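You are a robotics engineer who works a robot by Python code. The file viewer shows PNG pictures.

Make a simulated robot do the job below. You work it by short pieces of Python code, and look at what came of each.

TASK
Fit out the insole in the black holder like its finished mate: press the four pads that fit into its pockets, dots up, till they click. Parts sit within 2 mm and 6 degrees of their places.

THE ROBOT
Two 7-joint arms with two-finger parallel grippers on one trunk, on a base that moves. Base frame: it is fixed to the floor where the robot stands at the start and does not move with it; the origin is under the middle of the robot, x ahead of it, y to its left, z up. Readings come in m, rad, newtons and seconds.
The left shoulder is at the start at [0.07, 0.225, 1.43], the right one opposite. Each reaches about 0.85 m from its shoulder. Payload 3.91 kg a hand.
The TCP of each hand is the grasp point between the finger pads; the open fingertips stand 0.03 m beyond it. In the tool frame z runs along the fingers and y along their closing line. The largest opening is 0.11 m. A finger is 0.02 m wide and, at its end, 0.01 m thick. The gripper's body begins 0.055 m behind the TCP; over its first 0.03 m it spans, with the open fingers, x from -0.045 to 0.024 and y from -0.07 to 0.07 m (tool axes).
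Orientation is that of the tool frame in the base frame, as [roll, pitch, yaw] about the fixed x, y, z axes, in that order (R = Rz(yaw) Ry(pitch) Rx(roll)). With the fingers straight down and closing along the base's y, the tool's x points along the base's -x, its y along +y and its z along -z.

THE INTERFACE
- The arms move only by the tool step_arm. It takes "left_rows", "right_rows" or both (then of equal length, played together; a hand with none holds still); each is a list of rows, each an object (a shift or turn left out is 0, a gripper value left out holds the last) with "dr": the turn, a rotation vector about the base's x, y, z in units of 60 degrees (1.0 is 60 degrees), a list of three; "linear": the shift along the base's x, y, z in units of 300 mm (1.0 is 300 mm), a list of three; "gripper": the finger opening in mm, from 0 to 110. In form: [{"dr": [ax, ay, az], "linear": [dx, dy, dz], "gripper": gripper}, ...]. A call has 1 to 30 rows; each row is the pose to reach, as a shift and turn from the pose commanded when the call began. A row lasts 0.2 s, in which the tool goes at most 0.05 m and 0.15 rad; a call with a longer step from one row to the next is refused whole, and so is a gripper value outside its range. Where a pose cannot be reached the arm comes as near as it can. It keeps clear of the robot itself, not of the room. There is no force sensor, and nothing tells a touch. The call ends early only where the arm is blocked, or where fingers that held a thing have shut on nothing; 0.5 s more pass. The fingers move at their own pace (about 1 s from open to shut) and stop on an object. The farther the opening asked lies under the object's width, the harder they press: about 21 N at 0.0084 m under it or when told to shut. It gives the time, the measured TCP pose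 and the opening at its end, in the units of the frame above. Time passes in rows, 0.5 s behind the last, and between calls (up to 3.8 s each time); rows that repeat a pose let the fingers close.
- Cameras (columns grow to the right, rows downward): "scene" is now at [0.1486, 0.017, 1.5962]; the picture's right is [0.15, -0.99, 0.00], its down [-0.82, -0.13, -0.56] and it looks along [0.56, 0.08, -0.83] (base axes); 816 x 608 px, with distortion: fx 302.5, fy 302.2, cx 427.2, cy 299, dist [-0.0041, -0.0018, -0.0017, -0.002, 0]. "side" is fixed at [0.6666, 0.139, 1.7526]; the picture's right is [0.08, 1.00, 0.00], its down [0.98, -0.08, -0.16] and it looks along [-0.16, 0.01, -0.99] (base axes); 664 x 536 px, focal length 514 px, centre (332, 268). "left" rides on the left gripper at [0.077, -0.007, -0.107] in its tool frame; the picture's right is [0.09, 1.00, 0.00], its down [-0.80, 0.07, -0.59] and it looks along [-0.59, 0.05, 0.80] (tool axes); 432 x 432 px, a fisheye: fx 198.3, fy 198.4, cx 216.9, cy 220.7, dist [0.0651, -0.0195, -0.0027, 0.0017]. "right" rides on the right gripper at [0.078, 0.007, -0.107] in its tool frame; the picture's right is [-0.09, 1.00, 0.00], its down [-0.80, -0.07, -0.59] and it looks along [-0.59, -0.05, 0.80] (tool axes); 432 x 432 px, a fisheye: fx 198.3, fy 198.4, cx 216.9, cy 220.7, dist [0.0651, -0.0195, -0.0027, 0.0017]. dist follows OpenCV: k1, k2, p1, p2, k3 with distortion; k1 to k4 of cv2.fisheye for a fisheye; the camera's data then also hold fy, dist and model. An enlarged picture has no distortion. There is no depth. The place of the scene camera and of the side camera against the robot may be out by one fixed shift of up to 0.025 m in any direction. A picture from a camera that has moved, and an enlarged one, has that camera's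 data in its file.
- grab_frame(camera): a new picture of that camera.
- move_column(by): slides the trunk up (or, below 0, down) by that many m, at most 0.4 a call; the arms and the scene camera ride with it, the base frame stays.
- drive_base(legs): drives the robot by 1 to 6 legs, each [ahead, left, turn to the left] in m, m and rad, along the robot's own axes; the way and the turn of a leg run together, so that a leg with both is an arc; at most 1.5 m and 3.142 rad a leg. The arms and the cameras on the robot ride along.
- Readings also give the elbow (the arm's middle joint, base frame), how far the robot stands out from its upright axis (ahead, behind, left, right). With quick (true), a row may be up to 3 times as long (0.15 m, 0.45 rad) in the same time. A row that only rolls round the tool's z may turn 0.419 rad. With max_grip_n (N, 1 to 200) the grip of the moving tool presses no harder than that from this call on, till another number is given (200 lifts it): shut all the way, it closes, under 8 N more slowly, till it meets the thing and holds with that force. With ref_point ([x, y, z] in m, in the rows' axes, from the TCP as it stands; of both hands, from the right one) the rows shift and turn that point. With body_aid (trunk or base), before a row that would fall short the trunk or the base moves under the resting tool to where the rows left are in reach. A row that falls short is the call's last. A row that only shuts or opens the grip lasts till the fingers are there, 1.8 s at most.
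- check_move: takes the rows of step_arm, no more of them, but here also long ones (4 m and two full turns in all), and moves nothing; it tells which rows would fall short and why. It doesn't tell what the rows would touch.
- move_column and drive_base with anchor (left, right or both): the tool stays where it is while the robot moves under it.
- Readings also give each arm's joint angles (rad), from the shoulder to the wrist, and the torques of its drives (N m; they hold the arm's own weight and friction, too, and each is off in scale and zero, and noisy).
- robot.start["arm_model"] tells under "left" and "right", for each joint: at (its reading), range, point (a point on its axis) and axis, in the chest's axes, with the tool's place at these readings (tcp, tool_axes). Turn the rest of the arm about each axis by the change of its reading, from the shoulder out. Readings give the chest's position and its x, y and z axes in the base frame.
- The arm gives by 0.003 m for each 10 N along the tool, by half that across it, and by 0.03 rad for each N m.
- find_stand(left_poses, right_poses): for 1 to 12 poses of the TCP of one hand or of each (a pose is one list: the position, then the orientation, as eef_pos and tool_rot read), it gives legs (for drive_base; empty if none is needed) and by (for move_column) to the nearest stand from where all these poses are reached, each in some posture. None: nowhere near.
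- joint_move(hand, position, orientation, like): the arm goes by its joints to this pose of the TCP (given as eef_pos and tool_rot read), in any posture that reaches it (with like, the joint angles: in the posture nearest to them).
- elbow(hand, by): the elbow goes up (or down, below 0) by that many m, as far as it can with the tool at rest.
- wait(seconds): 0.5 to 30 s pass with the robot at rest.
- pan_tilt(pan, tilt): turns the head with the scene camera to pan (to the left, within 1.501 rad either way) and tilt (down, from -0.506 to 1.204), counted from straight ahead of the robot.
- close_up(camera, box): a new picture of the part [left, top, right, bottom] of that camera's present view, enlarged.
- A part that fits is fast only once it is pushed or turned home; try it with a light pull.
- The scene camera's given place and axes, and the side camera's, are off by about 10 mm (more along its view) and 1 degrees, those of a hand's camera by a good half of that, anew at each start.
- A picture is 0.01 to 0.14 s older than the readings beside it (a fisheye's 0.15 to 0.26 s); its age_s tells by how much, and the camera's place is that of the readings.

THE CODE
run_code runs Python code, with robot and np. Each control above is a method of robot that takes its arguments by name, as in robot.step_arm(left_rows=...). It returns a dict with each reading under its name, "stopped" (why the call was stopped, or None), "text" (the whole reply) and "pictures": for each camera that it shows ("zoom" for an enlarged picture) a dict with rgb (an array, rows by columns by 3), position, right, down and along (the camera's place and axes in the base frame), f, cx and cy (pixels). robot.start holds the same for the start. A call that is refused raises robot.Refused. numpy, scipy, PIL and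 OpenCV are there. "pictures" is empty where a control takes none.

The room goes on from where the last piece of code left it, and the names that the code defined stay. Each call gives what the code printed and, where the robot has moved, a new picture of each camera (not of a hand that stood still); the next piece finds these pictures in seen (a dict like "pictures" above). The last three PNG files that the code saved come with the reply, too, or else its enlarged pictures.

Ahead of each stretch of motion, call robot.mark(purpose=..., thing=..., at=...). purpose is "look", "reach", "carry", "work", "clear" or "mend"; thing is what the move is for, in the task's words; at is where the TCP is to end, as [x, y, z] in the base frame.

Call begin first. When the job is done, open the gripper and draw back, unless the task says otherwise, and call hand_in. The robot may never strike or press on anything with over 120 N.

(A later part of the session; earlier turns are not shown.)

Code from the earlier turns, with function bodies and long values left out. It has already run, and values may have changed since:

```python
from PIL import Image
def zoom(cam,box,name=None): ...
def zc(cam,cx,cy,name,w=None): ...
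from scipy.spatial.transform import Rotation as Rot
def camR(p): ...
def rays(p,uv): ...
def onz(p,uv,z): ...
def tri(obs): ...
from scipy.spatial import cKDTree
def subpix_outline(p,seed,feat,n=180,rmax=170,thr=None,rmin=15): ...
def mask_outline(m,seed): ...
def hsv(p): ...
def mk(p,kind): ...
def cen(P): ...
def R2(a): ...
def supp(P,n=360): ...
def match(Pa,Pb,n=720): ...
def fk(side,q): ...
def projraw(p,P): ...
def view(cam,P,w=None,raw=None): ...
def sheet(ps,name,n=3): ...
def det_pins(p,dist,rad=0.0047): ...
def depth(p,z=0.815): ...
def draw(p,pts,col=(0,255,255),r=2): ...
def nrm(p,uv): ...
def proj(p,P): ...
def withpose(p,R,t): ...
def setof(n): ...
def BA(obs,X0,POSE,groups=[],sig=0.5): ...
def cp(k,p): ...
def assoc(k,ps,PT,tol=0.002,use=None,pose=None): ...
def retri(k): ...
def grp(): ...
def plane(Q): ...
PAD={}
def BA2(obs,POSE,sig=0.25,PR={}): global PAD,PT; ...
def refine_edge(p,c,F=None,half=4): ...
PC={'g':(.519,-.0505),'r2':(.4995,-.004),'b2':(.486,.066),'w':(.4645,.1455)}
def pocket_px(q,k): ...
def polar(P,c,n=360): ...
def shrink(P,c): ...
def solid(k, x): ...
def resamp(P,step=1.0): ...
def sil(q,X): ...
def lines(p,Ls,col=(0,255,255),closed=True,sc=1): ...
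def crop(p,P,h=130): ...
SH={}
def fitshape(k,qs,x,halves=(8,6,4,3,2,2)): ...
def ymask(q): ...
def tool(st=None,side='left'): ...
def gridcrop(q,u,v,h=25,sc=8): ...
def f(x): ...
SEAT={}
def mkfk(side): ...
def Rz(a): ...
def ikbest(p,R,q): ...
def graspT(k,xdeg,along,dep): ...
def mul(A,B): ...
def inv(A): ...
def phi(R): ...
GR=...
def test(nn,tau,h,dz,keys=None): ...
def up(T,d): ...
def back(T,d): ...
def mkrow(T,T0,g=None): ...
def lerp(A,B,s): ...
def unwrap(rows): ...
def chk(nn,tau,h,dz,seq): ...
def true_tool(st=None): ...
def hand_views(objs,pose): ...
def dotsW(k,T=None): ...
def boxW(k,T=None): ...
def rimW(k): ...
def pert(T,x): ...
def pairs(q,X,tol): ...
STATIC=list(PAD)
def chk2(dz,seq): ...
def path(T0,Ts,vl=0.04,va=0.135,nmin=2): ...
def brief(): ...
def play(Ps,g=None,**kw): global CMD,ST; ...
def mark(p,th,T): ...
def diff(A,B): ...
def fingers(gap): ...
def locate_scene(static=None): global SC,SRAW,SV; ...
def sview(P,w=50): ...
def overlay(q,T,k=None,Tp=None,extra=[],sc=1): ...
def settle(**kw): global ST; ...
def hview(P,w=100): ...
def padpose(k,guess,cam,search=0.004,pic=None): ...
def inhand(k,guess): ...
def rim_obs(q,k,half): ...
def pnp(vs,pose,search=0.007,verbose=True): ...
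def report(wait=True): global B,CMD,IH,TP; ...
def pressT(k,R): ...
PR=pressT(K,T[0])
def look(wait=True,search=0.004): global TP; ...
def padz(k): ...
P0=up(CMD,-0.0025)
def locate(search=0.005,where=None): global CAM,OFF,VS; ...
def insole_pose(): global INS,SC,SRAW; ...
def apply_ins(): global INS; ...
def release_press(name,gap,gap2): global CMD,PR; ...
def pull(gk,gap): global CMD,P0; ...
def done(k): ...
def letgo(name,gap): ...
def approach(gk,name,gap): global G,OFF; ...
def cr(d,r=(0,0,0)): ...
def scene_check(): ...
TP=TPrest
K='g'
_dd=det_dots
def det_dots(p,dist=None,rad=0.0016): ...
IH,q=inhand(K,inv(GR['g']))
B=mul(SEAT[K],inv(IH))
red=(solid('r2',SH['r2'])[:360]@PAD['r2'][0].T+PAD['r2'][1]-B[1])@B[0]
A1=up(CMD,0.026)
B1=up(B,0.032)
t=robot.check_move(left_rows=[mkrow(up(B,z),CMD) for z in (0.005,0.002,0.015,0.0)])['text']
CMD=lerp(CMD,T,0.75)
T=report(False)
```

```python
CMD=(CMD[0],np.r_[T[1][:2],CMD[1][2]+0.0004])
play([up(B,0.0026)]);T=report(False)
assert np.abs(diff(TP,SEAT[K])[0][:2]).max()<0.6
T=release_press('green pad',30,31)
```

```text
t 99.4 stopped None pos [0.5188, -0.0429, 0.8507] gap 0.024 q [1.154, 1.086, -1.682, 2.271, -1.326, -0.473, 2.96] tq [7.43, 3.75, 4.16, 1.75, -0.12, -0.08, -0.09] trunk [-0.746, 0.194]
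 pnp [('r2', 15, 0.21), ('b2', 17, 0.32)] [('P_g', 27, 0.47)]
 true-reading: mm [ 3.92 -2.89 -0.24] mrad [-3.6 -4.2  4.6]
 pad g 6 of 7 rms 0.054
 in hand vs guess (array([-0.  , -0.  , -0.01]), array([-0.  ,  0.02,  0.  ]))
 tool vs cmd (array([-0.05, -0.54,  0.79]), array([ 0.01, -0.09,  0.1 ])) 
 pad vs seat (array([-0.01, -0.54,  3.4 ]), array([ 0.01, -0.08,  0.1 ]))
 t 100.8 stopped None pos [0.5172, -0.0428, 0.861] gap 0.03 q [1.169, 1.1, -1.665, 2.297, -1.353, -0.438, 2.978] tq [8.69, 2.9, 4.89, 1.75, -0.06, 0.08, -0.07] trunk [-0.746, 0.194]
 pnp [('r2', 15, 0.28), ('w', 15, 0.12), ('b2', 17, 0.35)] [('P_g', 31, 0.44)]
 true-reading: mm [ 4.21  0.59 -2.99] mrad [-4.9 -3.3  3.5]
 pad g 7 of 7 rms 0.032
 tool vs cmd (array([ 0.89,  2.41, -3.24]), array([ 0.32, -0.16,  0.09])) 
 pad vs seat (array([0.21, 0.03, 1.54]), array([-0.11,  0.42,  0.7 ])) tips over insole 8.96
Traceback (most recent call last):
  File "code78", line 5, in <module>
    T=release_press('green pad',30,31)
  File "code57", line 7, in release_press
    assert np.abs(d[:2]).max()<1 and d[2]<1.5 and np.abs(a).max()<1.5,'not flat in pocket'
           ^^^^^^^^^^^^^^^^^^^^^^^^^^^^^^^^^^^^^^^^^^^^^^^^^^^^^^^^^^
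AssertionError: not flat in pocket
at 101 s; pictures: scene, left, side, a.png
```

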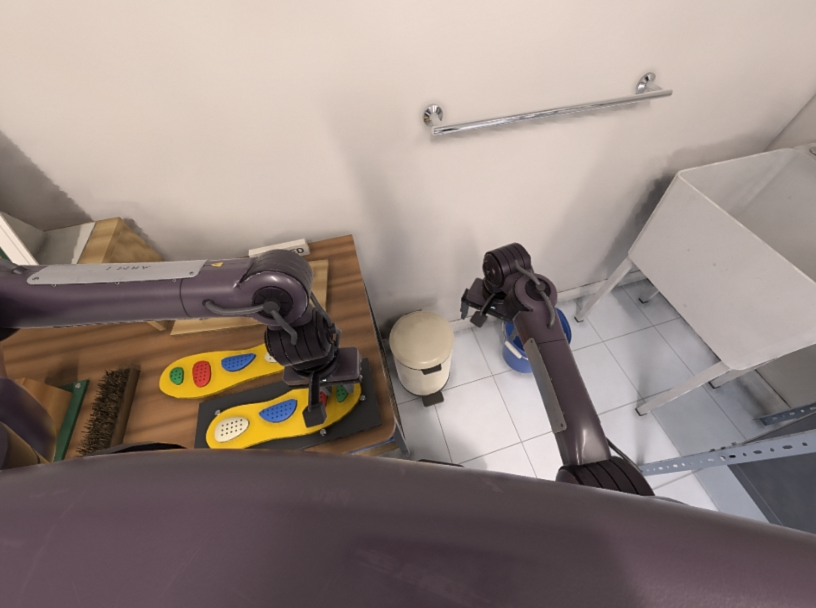

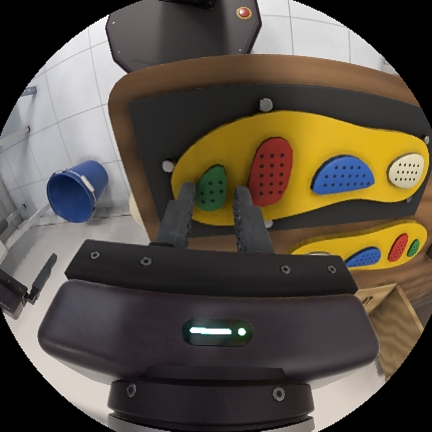

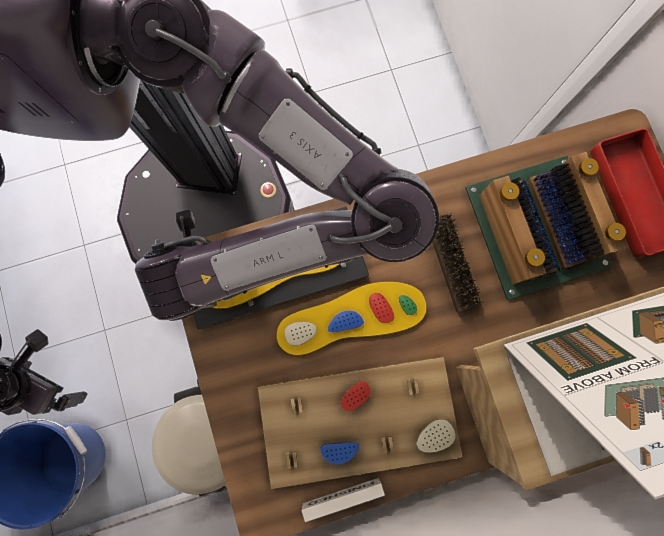

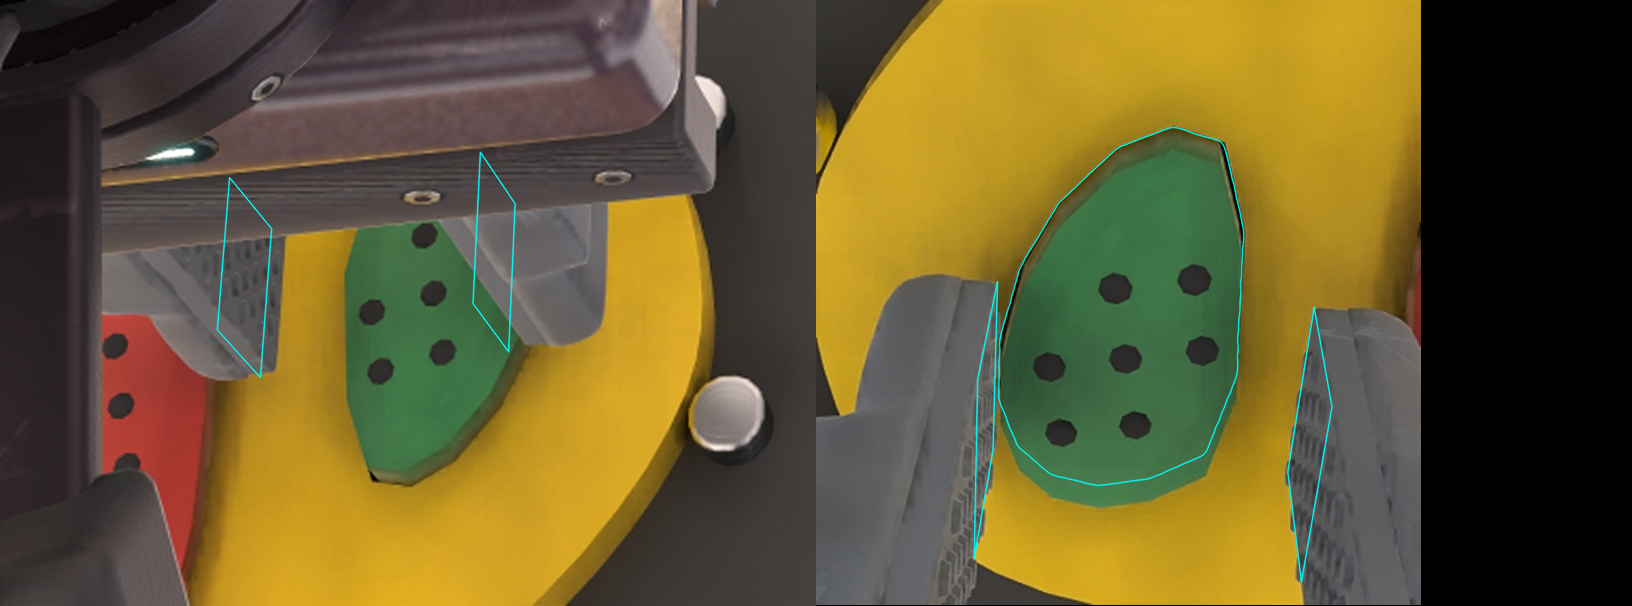

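```python
T=look()
```

```text
pnp [('r2', 15, 0.25), ('w', 15, 0.13), ('b2', 17, 0.34)] [('P_g', 34, 0.35)]
 true-reading: mm [ 3.44  0.73 -0.92] mrad [-4.8 -2.1  4.1]
 pad g 7 of 7 rms 0.03
 tool vs cmd (array([ 0.32,  2.35, -1.47]), array([ 0.33, -0.09,  0.13])) 
 pad vs seat (array([0.28, 0.07, 1.45]), array([-0.22,  0.32,  0.68])) tips over insole 10.73
at 101 s; pictures: scene, side, a.png
```

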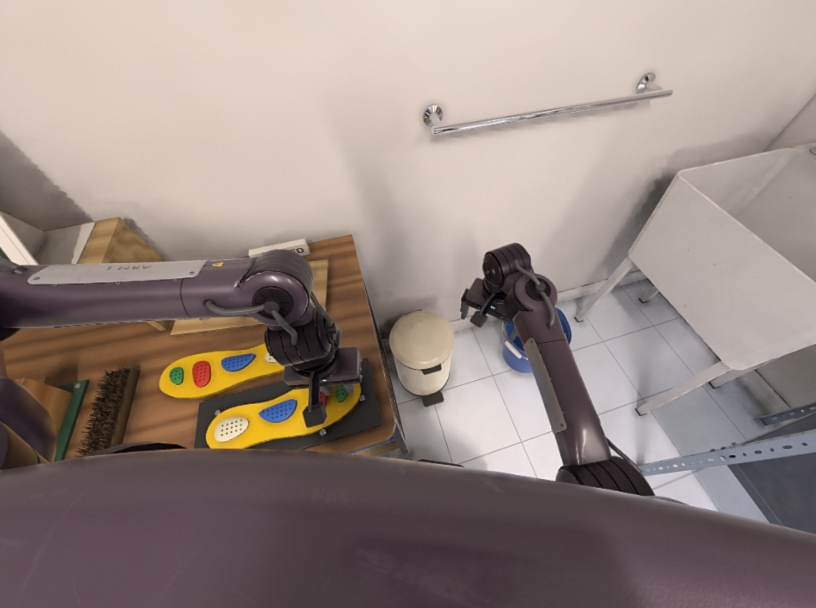

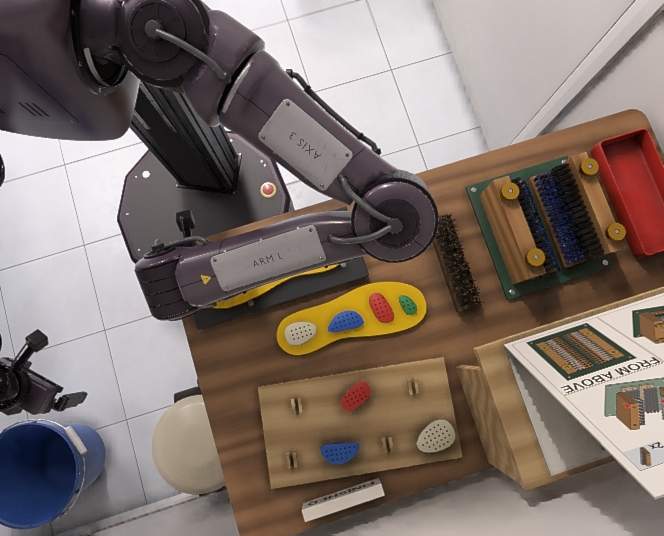

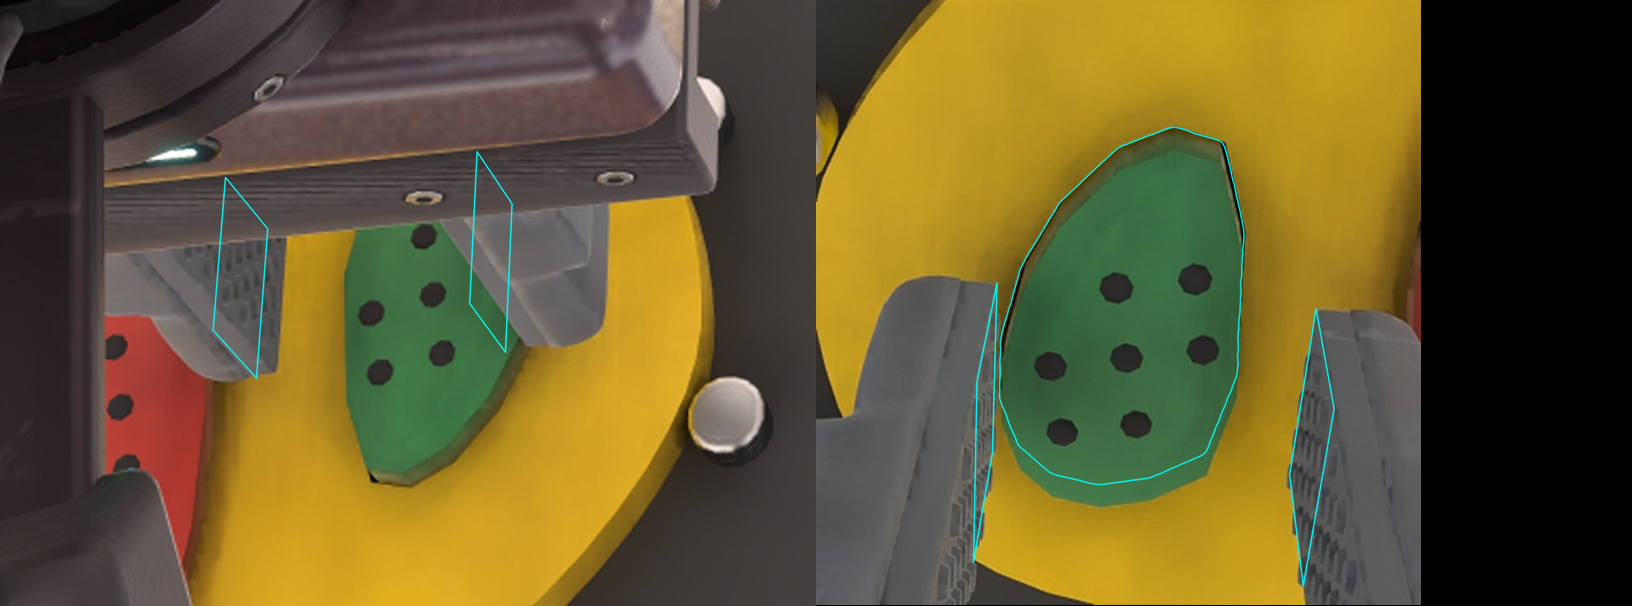

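```python
CMD=T
play([up(PR,z) for z in [0.0055,0.005,0.0045,0.0038,0.002,-0.001,-0.004,-0.0065]],0)
T=locate();print(' pressing',diff(T,CMD))
play([up(PR,-0.0005),up(PR,0.0045),up(PR,0.0045)],[None,31,31])
T=look()
```

```text
t 103.2 stopped None pos [0.5167, -0.0451, 0.856] gap 0.0002 q [1.152, 1.098, -1.665, 2.278, -1.325, -0.445, 2.944] tq [5.25, 2.16, 2.01, -0.21, 0.96, -0.02, -0.1] trunk [-0.746, 0.194]
 pnp [('r2', 15, 0.23), ('w', 15, 0.12), ('b2', 17, 0.27)] [('P_g', 47, 0.45)]
 true-reading: mm [ 3.77  0.39 -1.27] mrad [-6.5 -1.1  3.1]
 pressing (array([-0.06, -0.09,  6.98]), array([-0.34, -0.01, -0.27]))
 t 104.0 stopped None pos [0.518, -0.0455, 0.8602] gap 0.0311 q [1.161, 1.101, -1.656, 2.293, -1.342, -0.435, 2.962] tq [8.7, 3.01, 5.13, 1.94, 0.09, 0.05, -0.15] trunk [-0.746, 0.194]
 pnp [('r2', 15, 0.23), ('w', 15, 0.11), ('b2', 17, 0.31)] [('P_g', 37, 0.63)]
 true-reading: mm [ 2.82  0.8  -1.06] mrad [-3.9 -1.8  2.7]
 pad g 7 of 7 rms 0.032
 tool vs cmd (array([ 0.7 , -0.28,  0.39]), array([-0.32,  0.06, -0.3 ])) 
 pad vs seat (array([ 0.04, -0.02,  0.2 ]), array([-0.23,  0.27,  0.66])) tips over insole 10.09
at 105 s; pictures: scene, side, a.png
```

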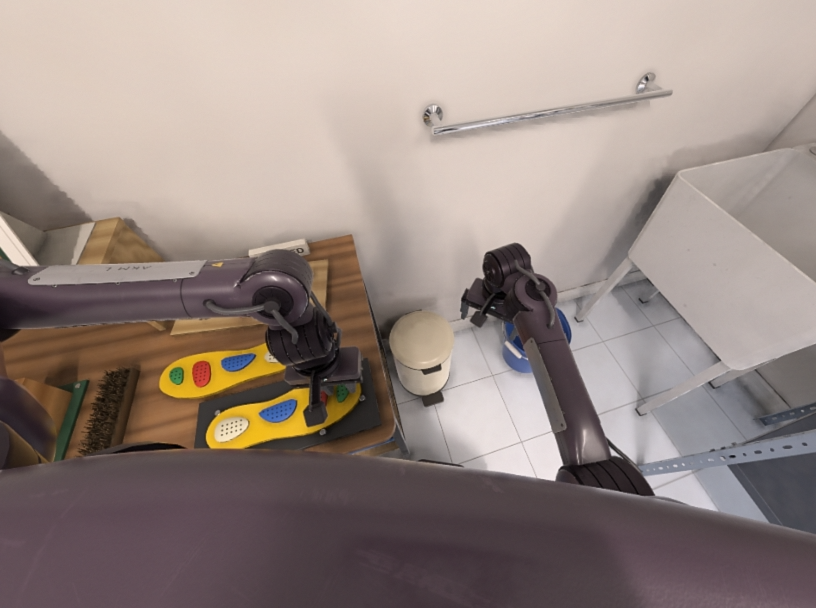

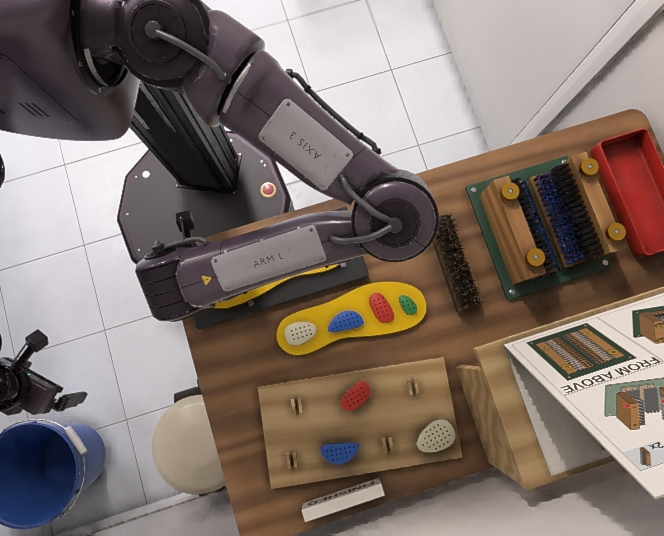

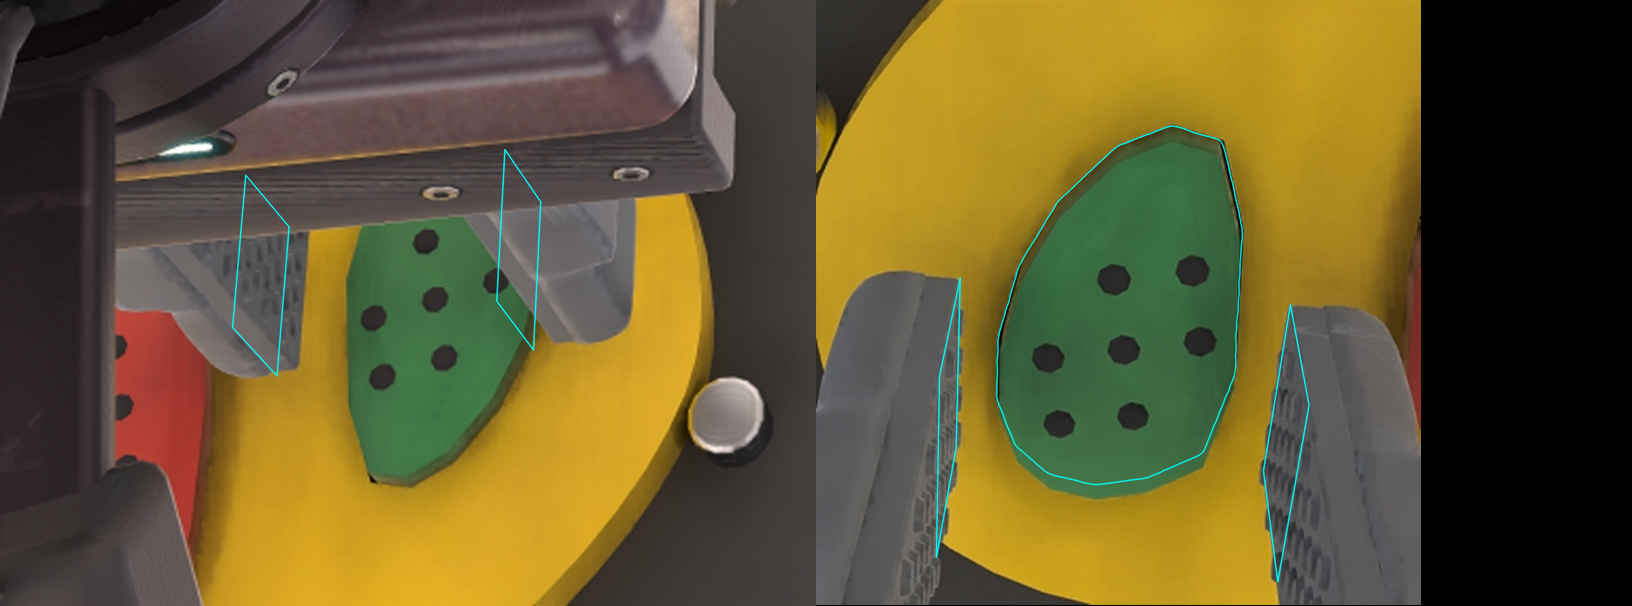

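```python
TPrest=TP
CMD=up(lerp(CMD,T,0.7),-0.0006)
T=pull('g',31)
```

```text
t 107.0 stopped None pos [0.5177, -0.0442, 0.855] gap 0.0247 q [1.148, 1.087, -1.66, 2.271, -1.335, -0.443, 2.96] tq [8.86, 2.83, 4.97, 2.02, 0.1, 0.03, -0.16] trunk [-0.746, 0.194]
 pnp [('r2', 15, 0.22), ('w', 15, 0.1), ('b2', 17, 0.3)] [('P_g', 30, 0.55)]
 true-reading: mm [ 5.59 -0.76 -4.17] mrad [1.9 5.5 6.2]
 pad g 6 of 7 rms 0.03
 tool vs cmd (array([ 0.3 , -0.06, -1.72]), array([0.41, 0.73, 0.37])) 
 pad vs seat (array([0.08, 0.  , 0.1 ]), array([-0.03,  0.37,  0.69])) tips over insole 1.58
at 107 s; pictures: scene, left, side, a.png
```

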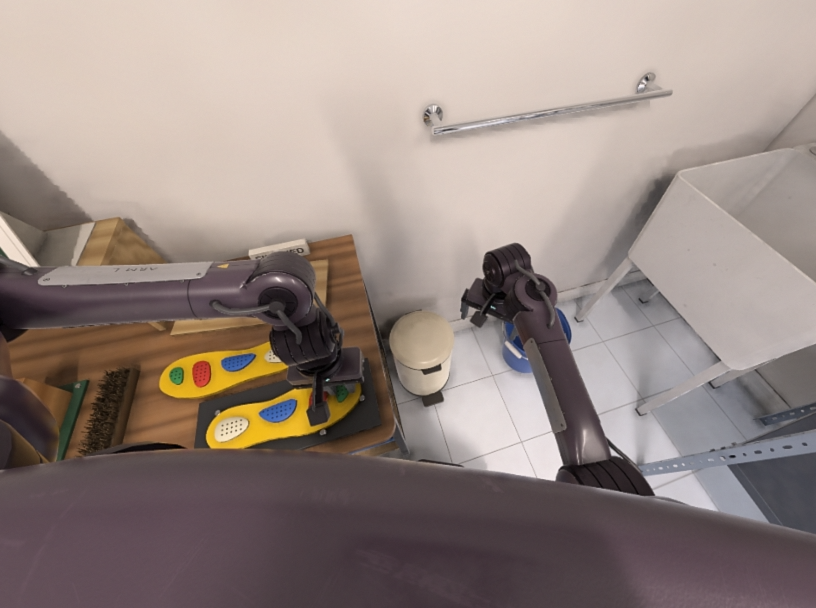

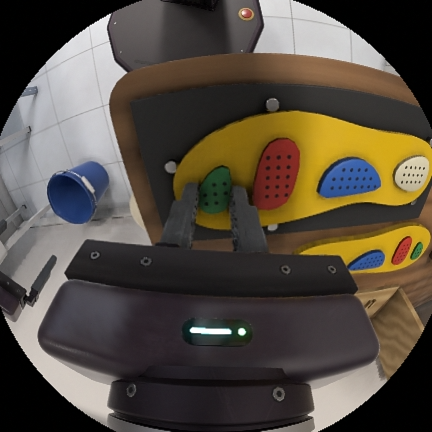

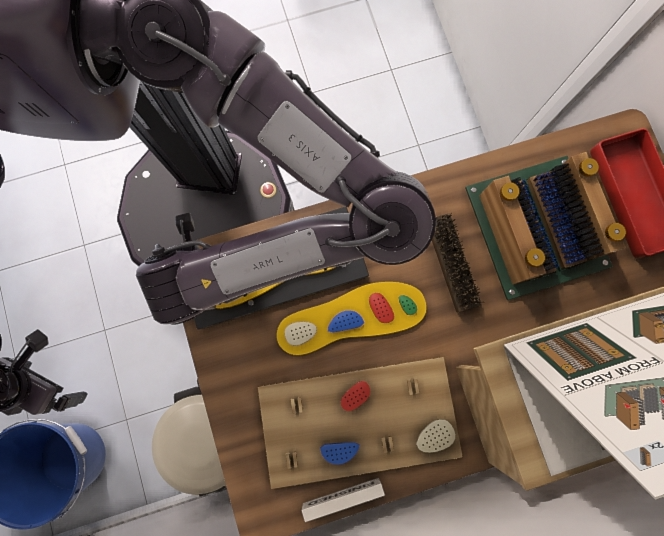

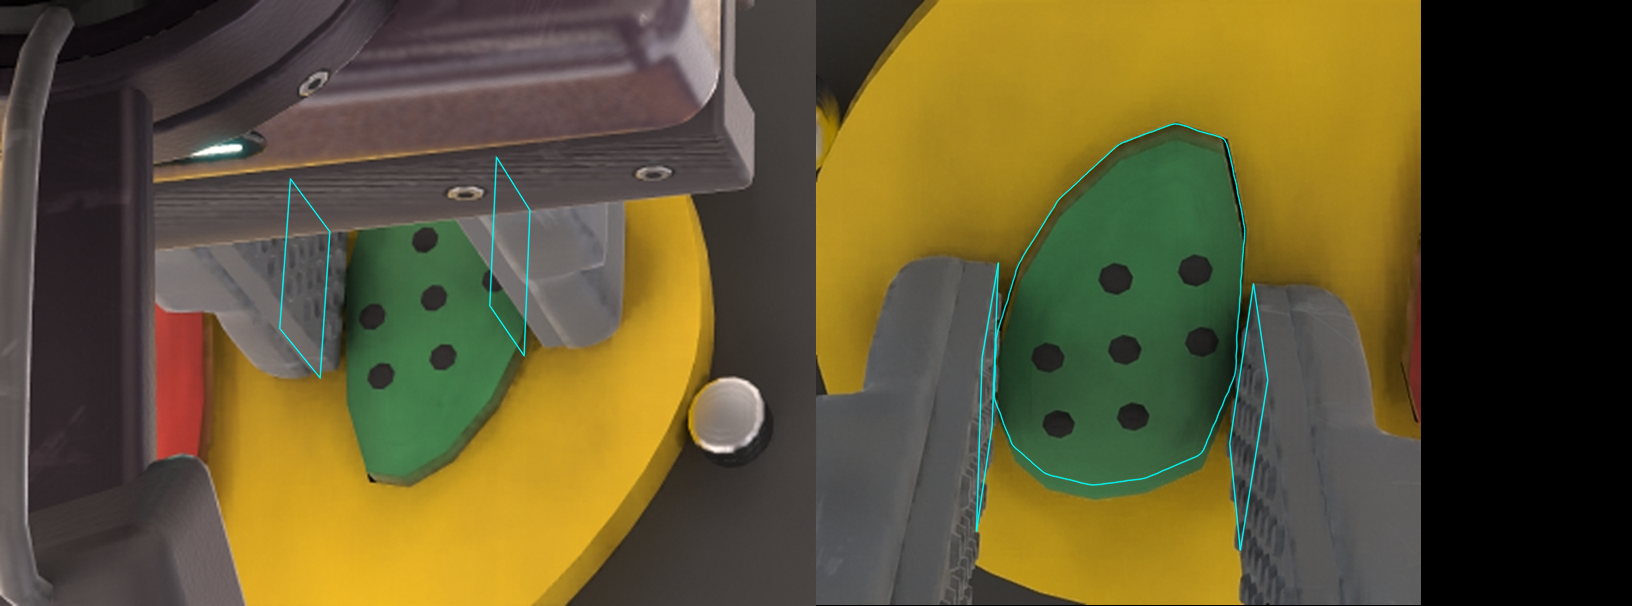

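```python
TP=TPrest;done('g')
E=(Rz(np.radians(-20))@P0[0],np.array([0.60,-0.02,0.98]));mark('clear','green pad',E)
Ps=path(P0,[up(P0,0.035),E]);play([P0,P0]+Ps,[None,31]+[31 if X[1][2]<P0[1][2]+0.03 else 90 for X in Ps],max_grip_n=200)
ST=robot.wait(seconds=0.5)
insole_pose();apply_ins()
p=zoom('scene',[150,235,400,460]);Image.fromarray(p['rgb']).save('a.png')
sheet([sview([0.475,0.11,0.82],120),sview([0.51,-0.02,0.82],110)],'b.png')
```

```text
t 109.9 stopped None pos [0.5963, -0.0191, 0.9831] gap 0.0901 q [1.82, 1.162, -1.862, 2.257, -1.464, 0.033, 2.552] tq [9.57, -0.45, 6.33, -1.25, -0.05, -0.05, -0.13] trunk [-0.746, 0.194]
 pnp [('r1', 2, 0.14), ('W', 27, 0.04), ('mg', 7, 0.26), ('mr', 15, 0.16), ('mb', 17, 0.14), ('mw', 15, 0.14)] []
 scene cam moved (array([-1.26, -0.96,  1.33]), array([ 0.06, -0.07, -0.01]))
 pnp [('r2', 15, 0.16), ('w', 15, 0.11), ('b2', 17, 0.27), ('g', 7, 0.18)] []
  g (array([-0.52, -3.18,  1.2 ]), array([-0.04, -0.12, -0.29]))
  r2 (array([-0.3 , -3.07,  1.13]), array([-0.04, -0.12, -0.29]))
  b2 (array([ 0.05, -3.  ,  1.05]), array([-0.04, -0.12, -0.29]))
  w (array([ 0.44, -2.9 ,  0.96]), array([-0.04, -0.12, -0.29]))
at 110 s; pictures: scene, left, side, a.png, b.png
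```

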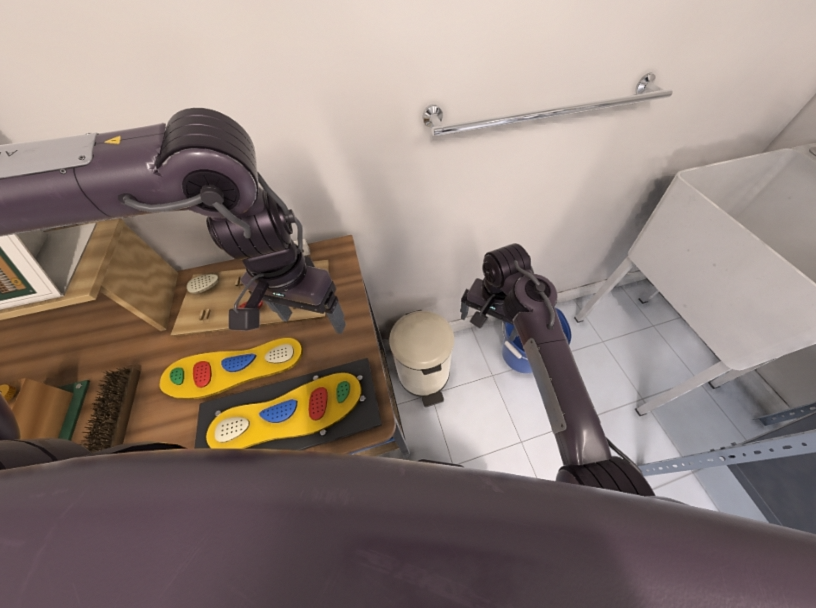

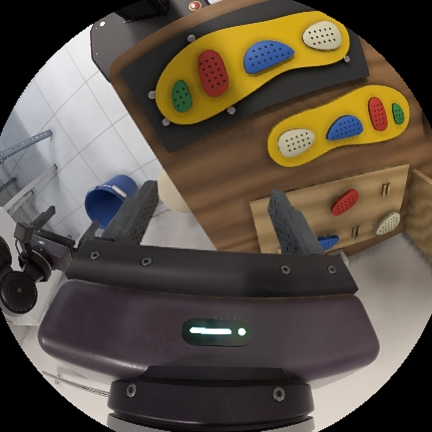

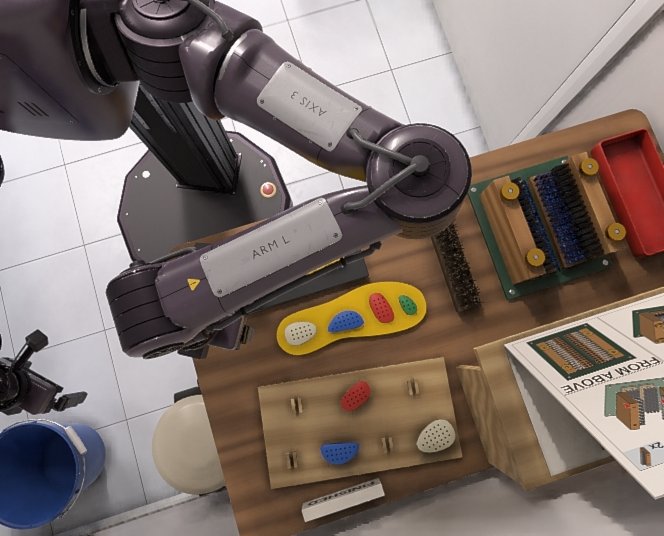

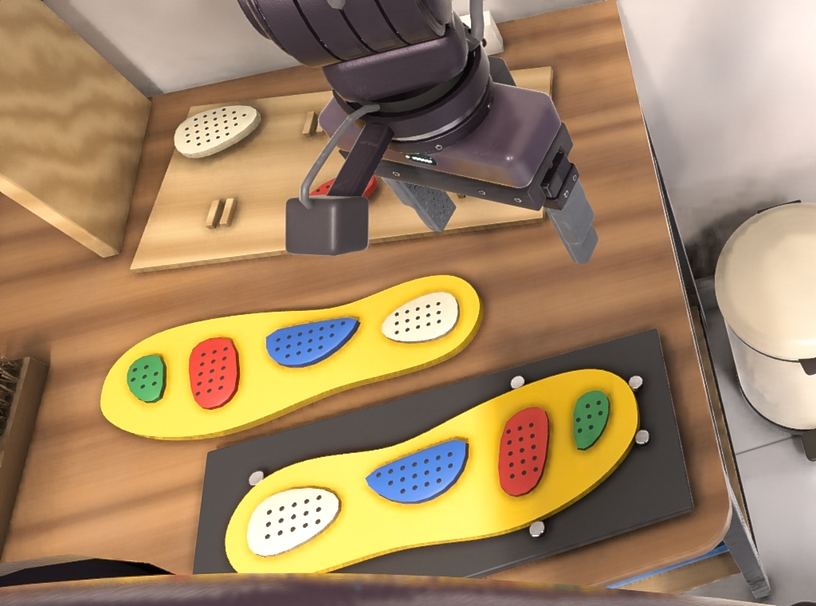

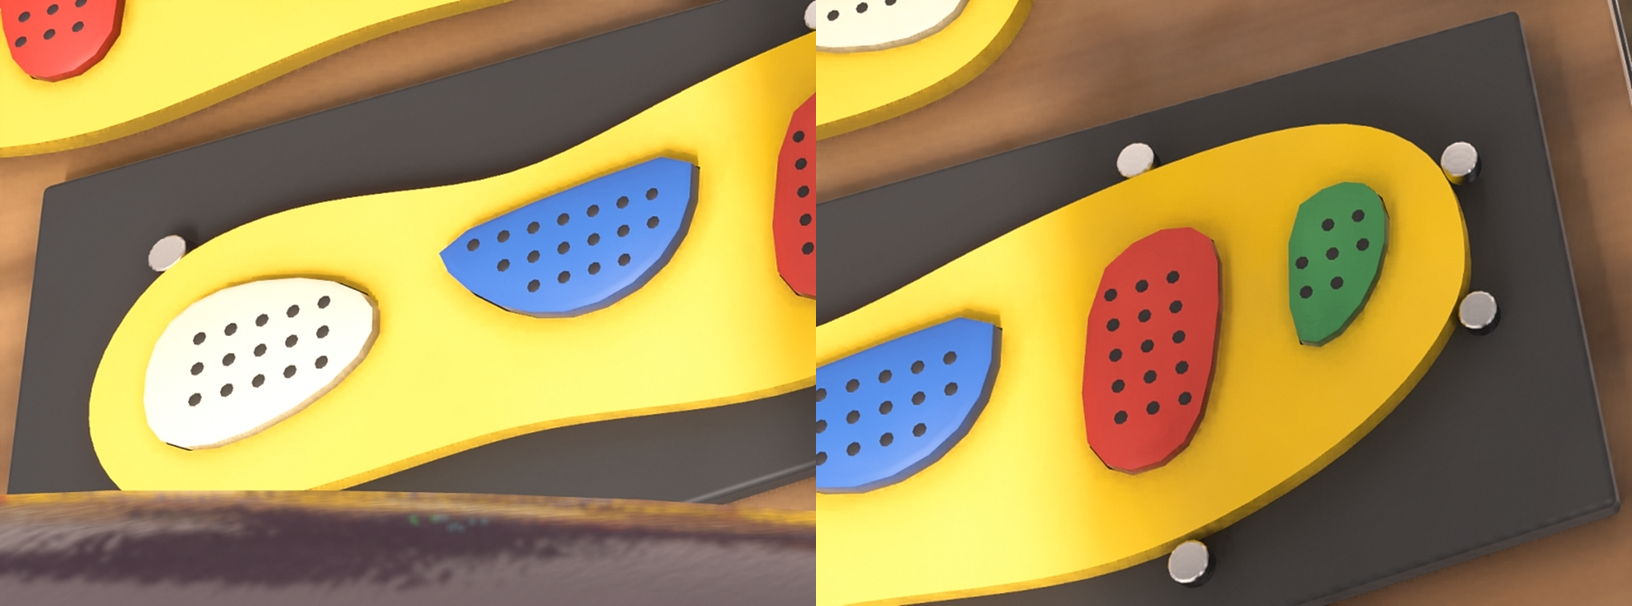

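```python
OFF=(Rot.from_rotvec([-.002,-.001,.003]).as_matrix(),np.array([.0035,-.0025,-.0015]));K=None
T=locate(where='board');out=[]
for k in PC:
    h=hview(PAD[k][1],72);h['dots']=det_dots(h,(PAD[k][1]-CAM[1])@CAM[0][:,2]);s=sview(PAD[k][1],70);s['dots']=det_dots(s,(PAD[k][1]-SC[1])@SC[0][:,2]);out.append(h)
    X=dotsW(k);a=dict(zip(*pairs(h,X,0.002)[:2]));b=dict(zip(*pairs(s,X,0.002)[:2]));ii=[i for i in a if i in b]
    Q=np.array([tri([(h,h['dots'][a[i]]),(s,s['dots'][b[i]])])[0] for i in ii])
    print(k,len(ii),'from seat mm',np.round((Q-dotsW(k,SEAT[k])[ii]).mean(0)*1000,2),'tilt',round(np.degrees(np.arccos(plane(Q)[2])),2))
sheet(out,'a.png',4)
```

```text
pnp [('r1', 15, 0.15), ('b1', 10, 0.17), ('mb', 17, 0.12), ('mw', 15, 0.08)] []
 true-reading: mm [ 3.87 -1.41 -1.55] mrad [-5.8 -1.7  4.2]
g 7 from seat mm [0.48 0.44 0.12] tilt 0.39
r2 15 from seat mm [ 0.53  0.29 -0.09] tilt 0.37
b2 17 from seat mm [ 0.15  0.48 -0.  ] tilt 0.29
w 15 from seat mm [0.3  0.64 0.08] tilt 0.2
at 110 s; pictures: a.png
```

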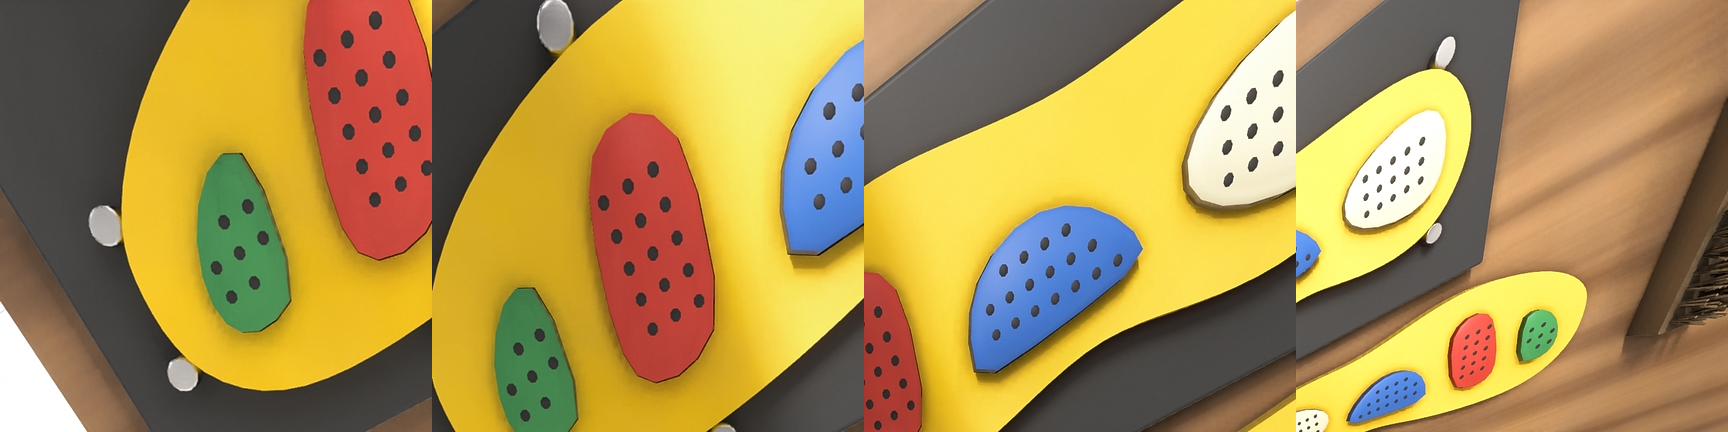

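Request:
hand_in()

```text
Handed in.
```

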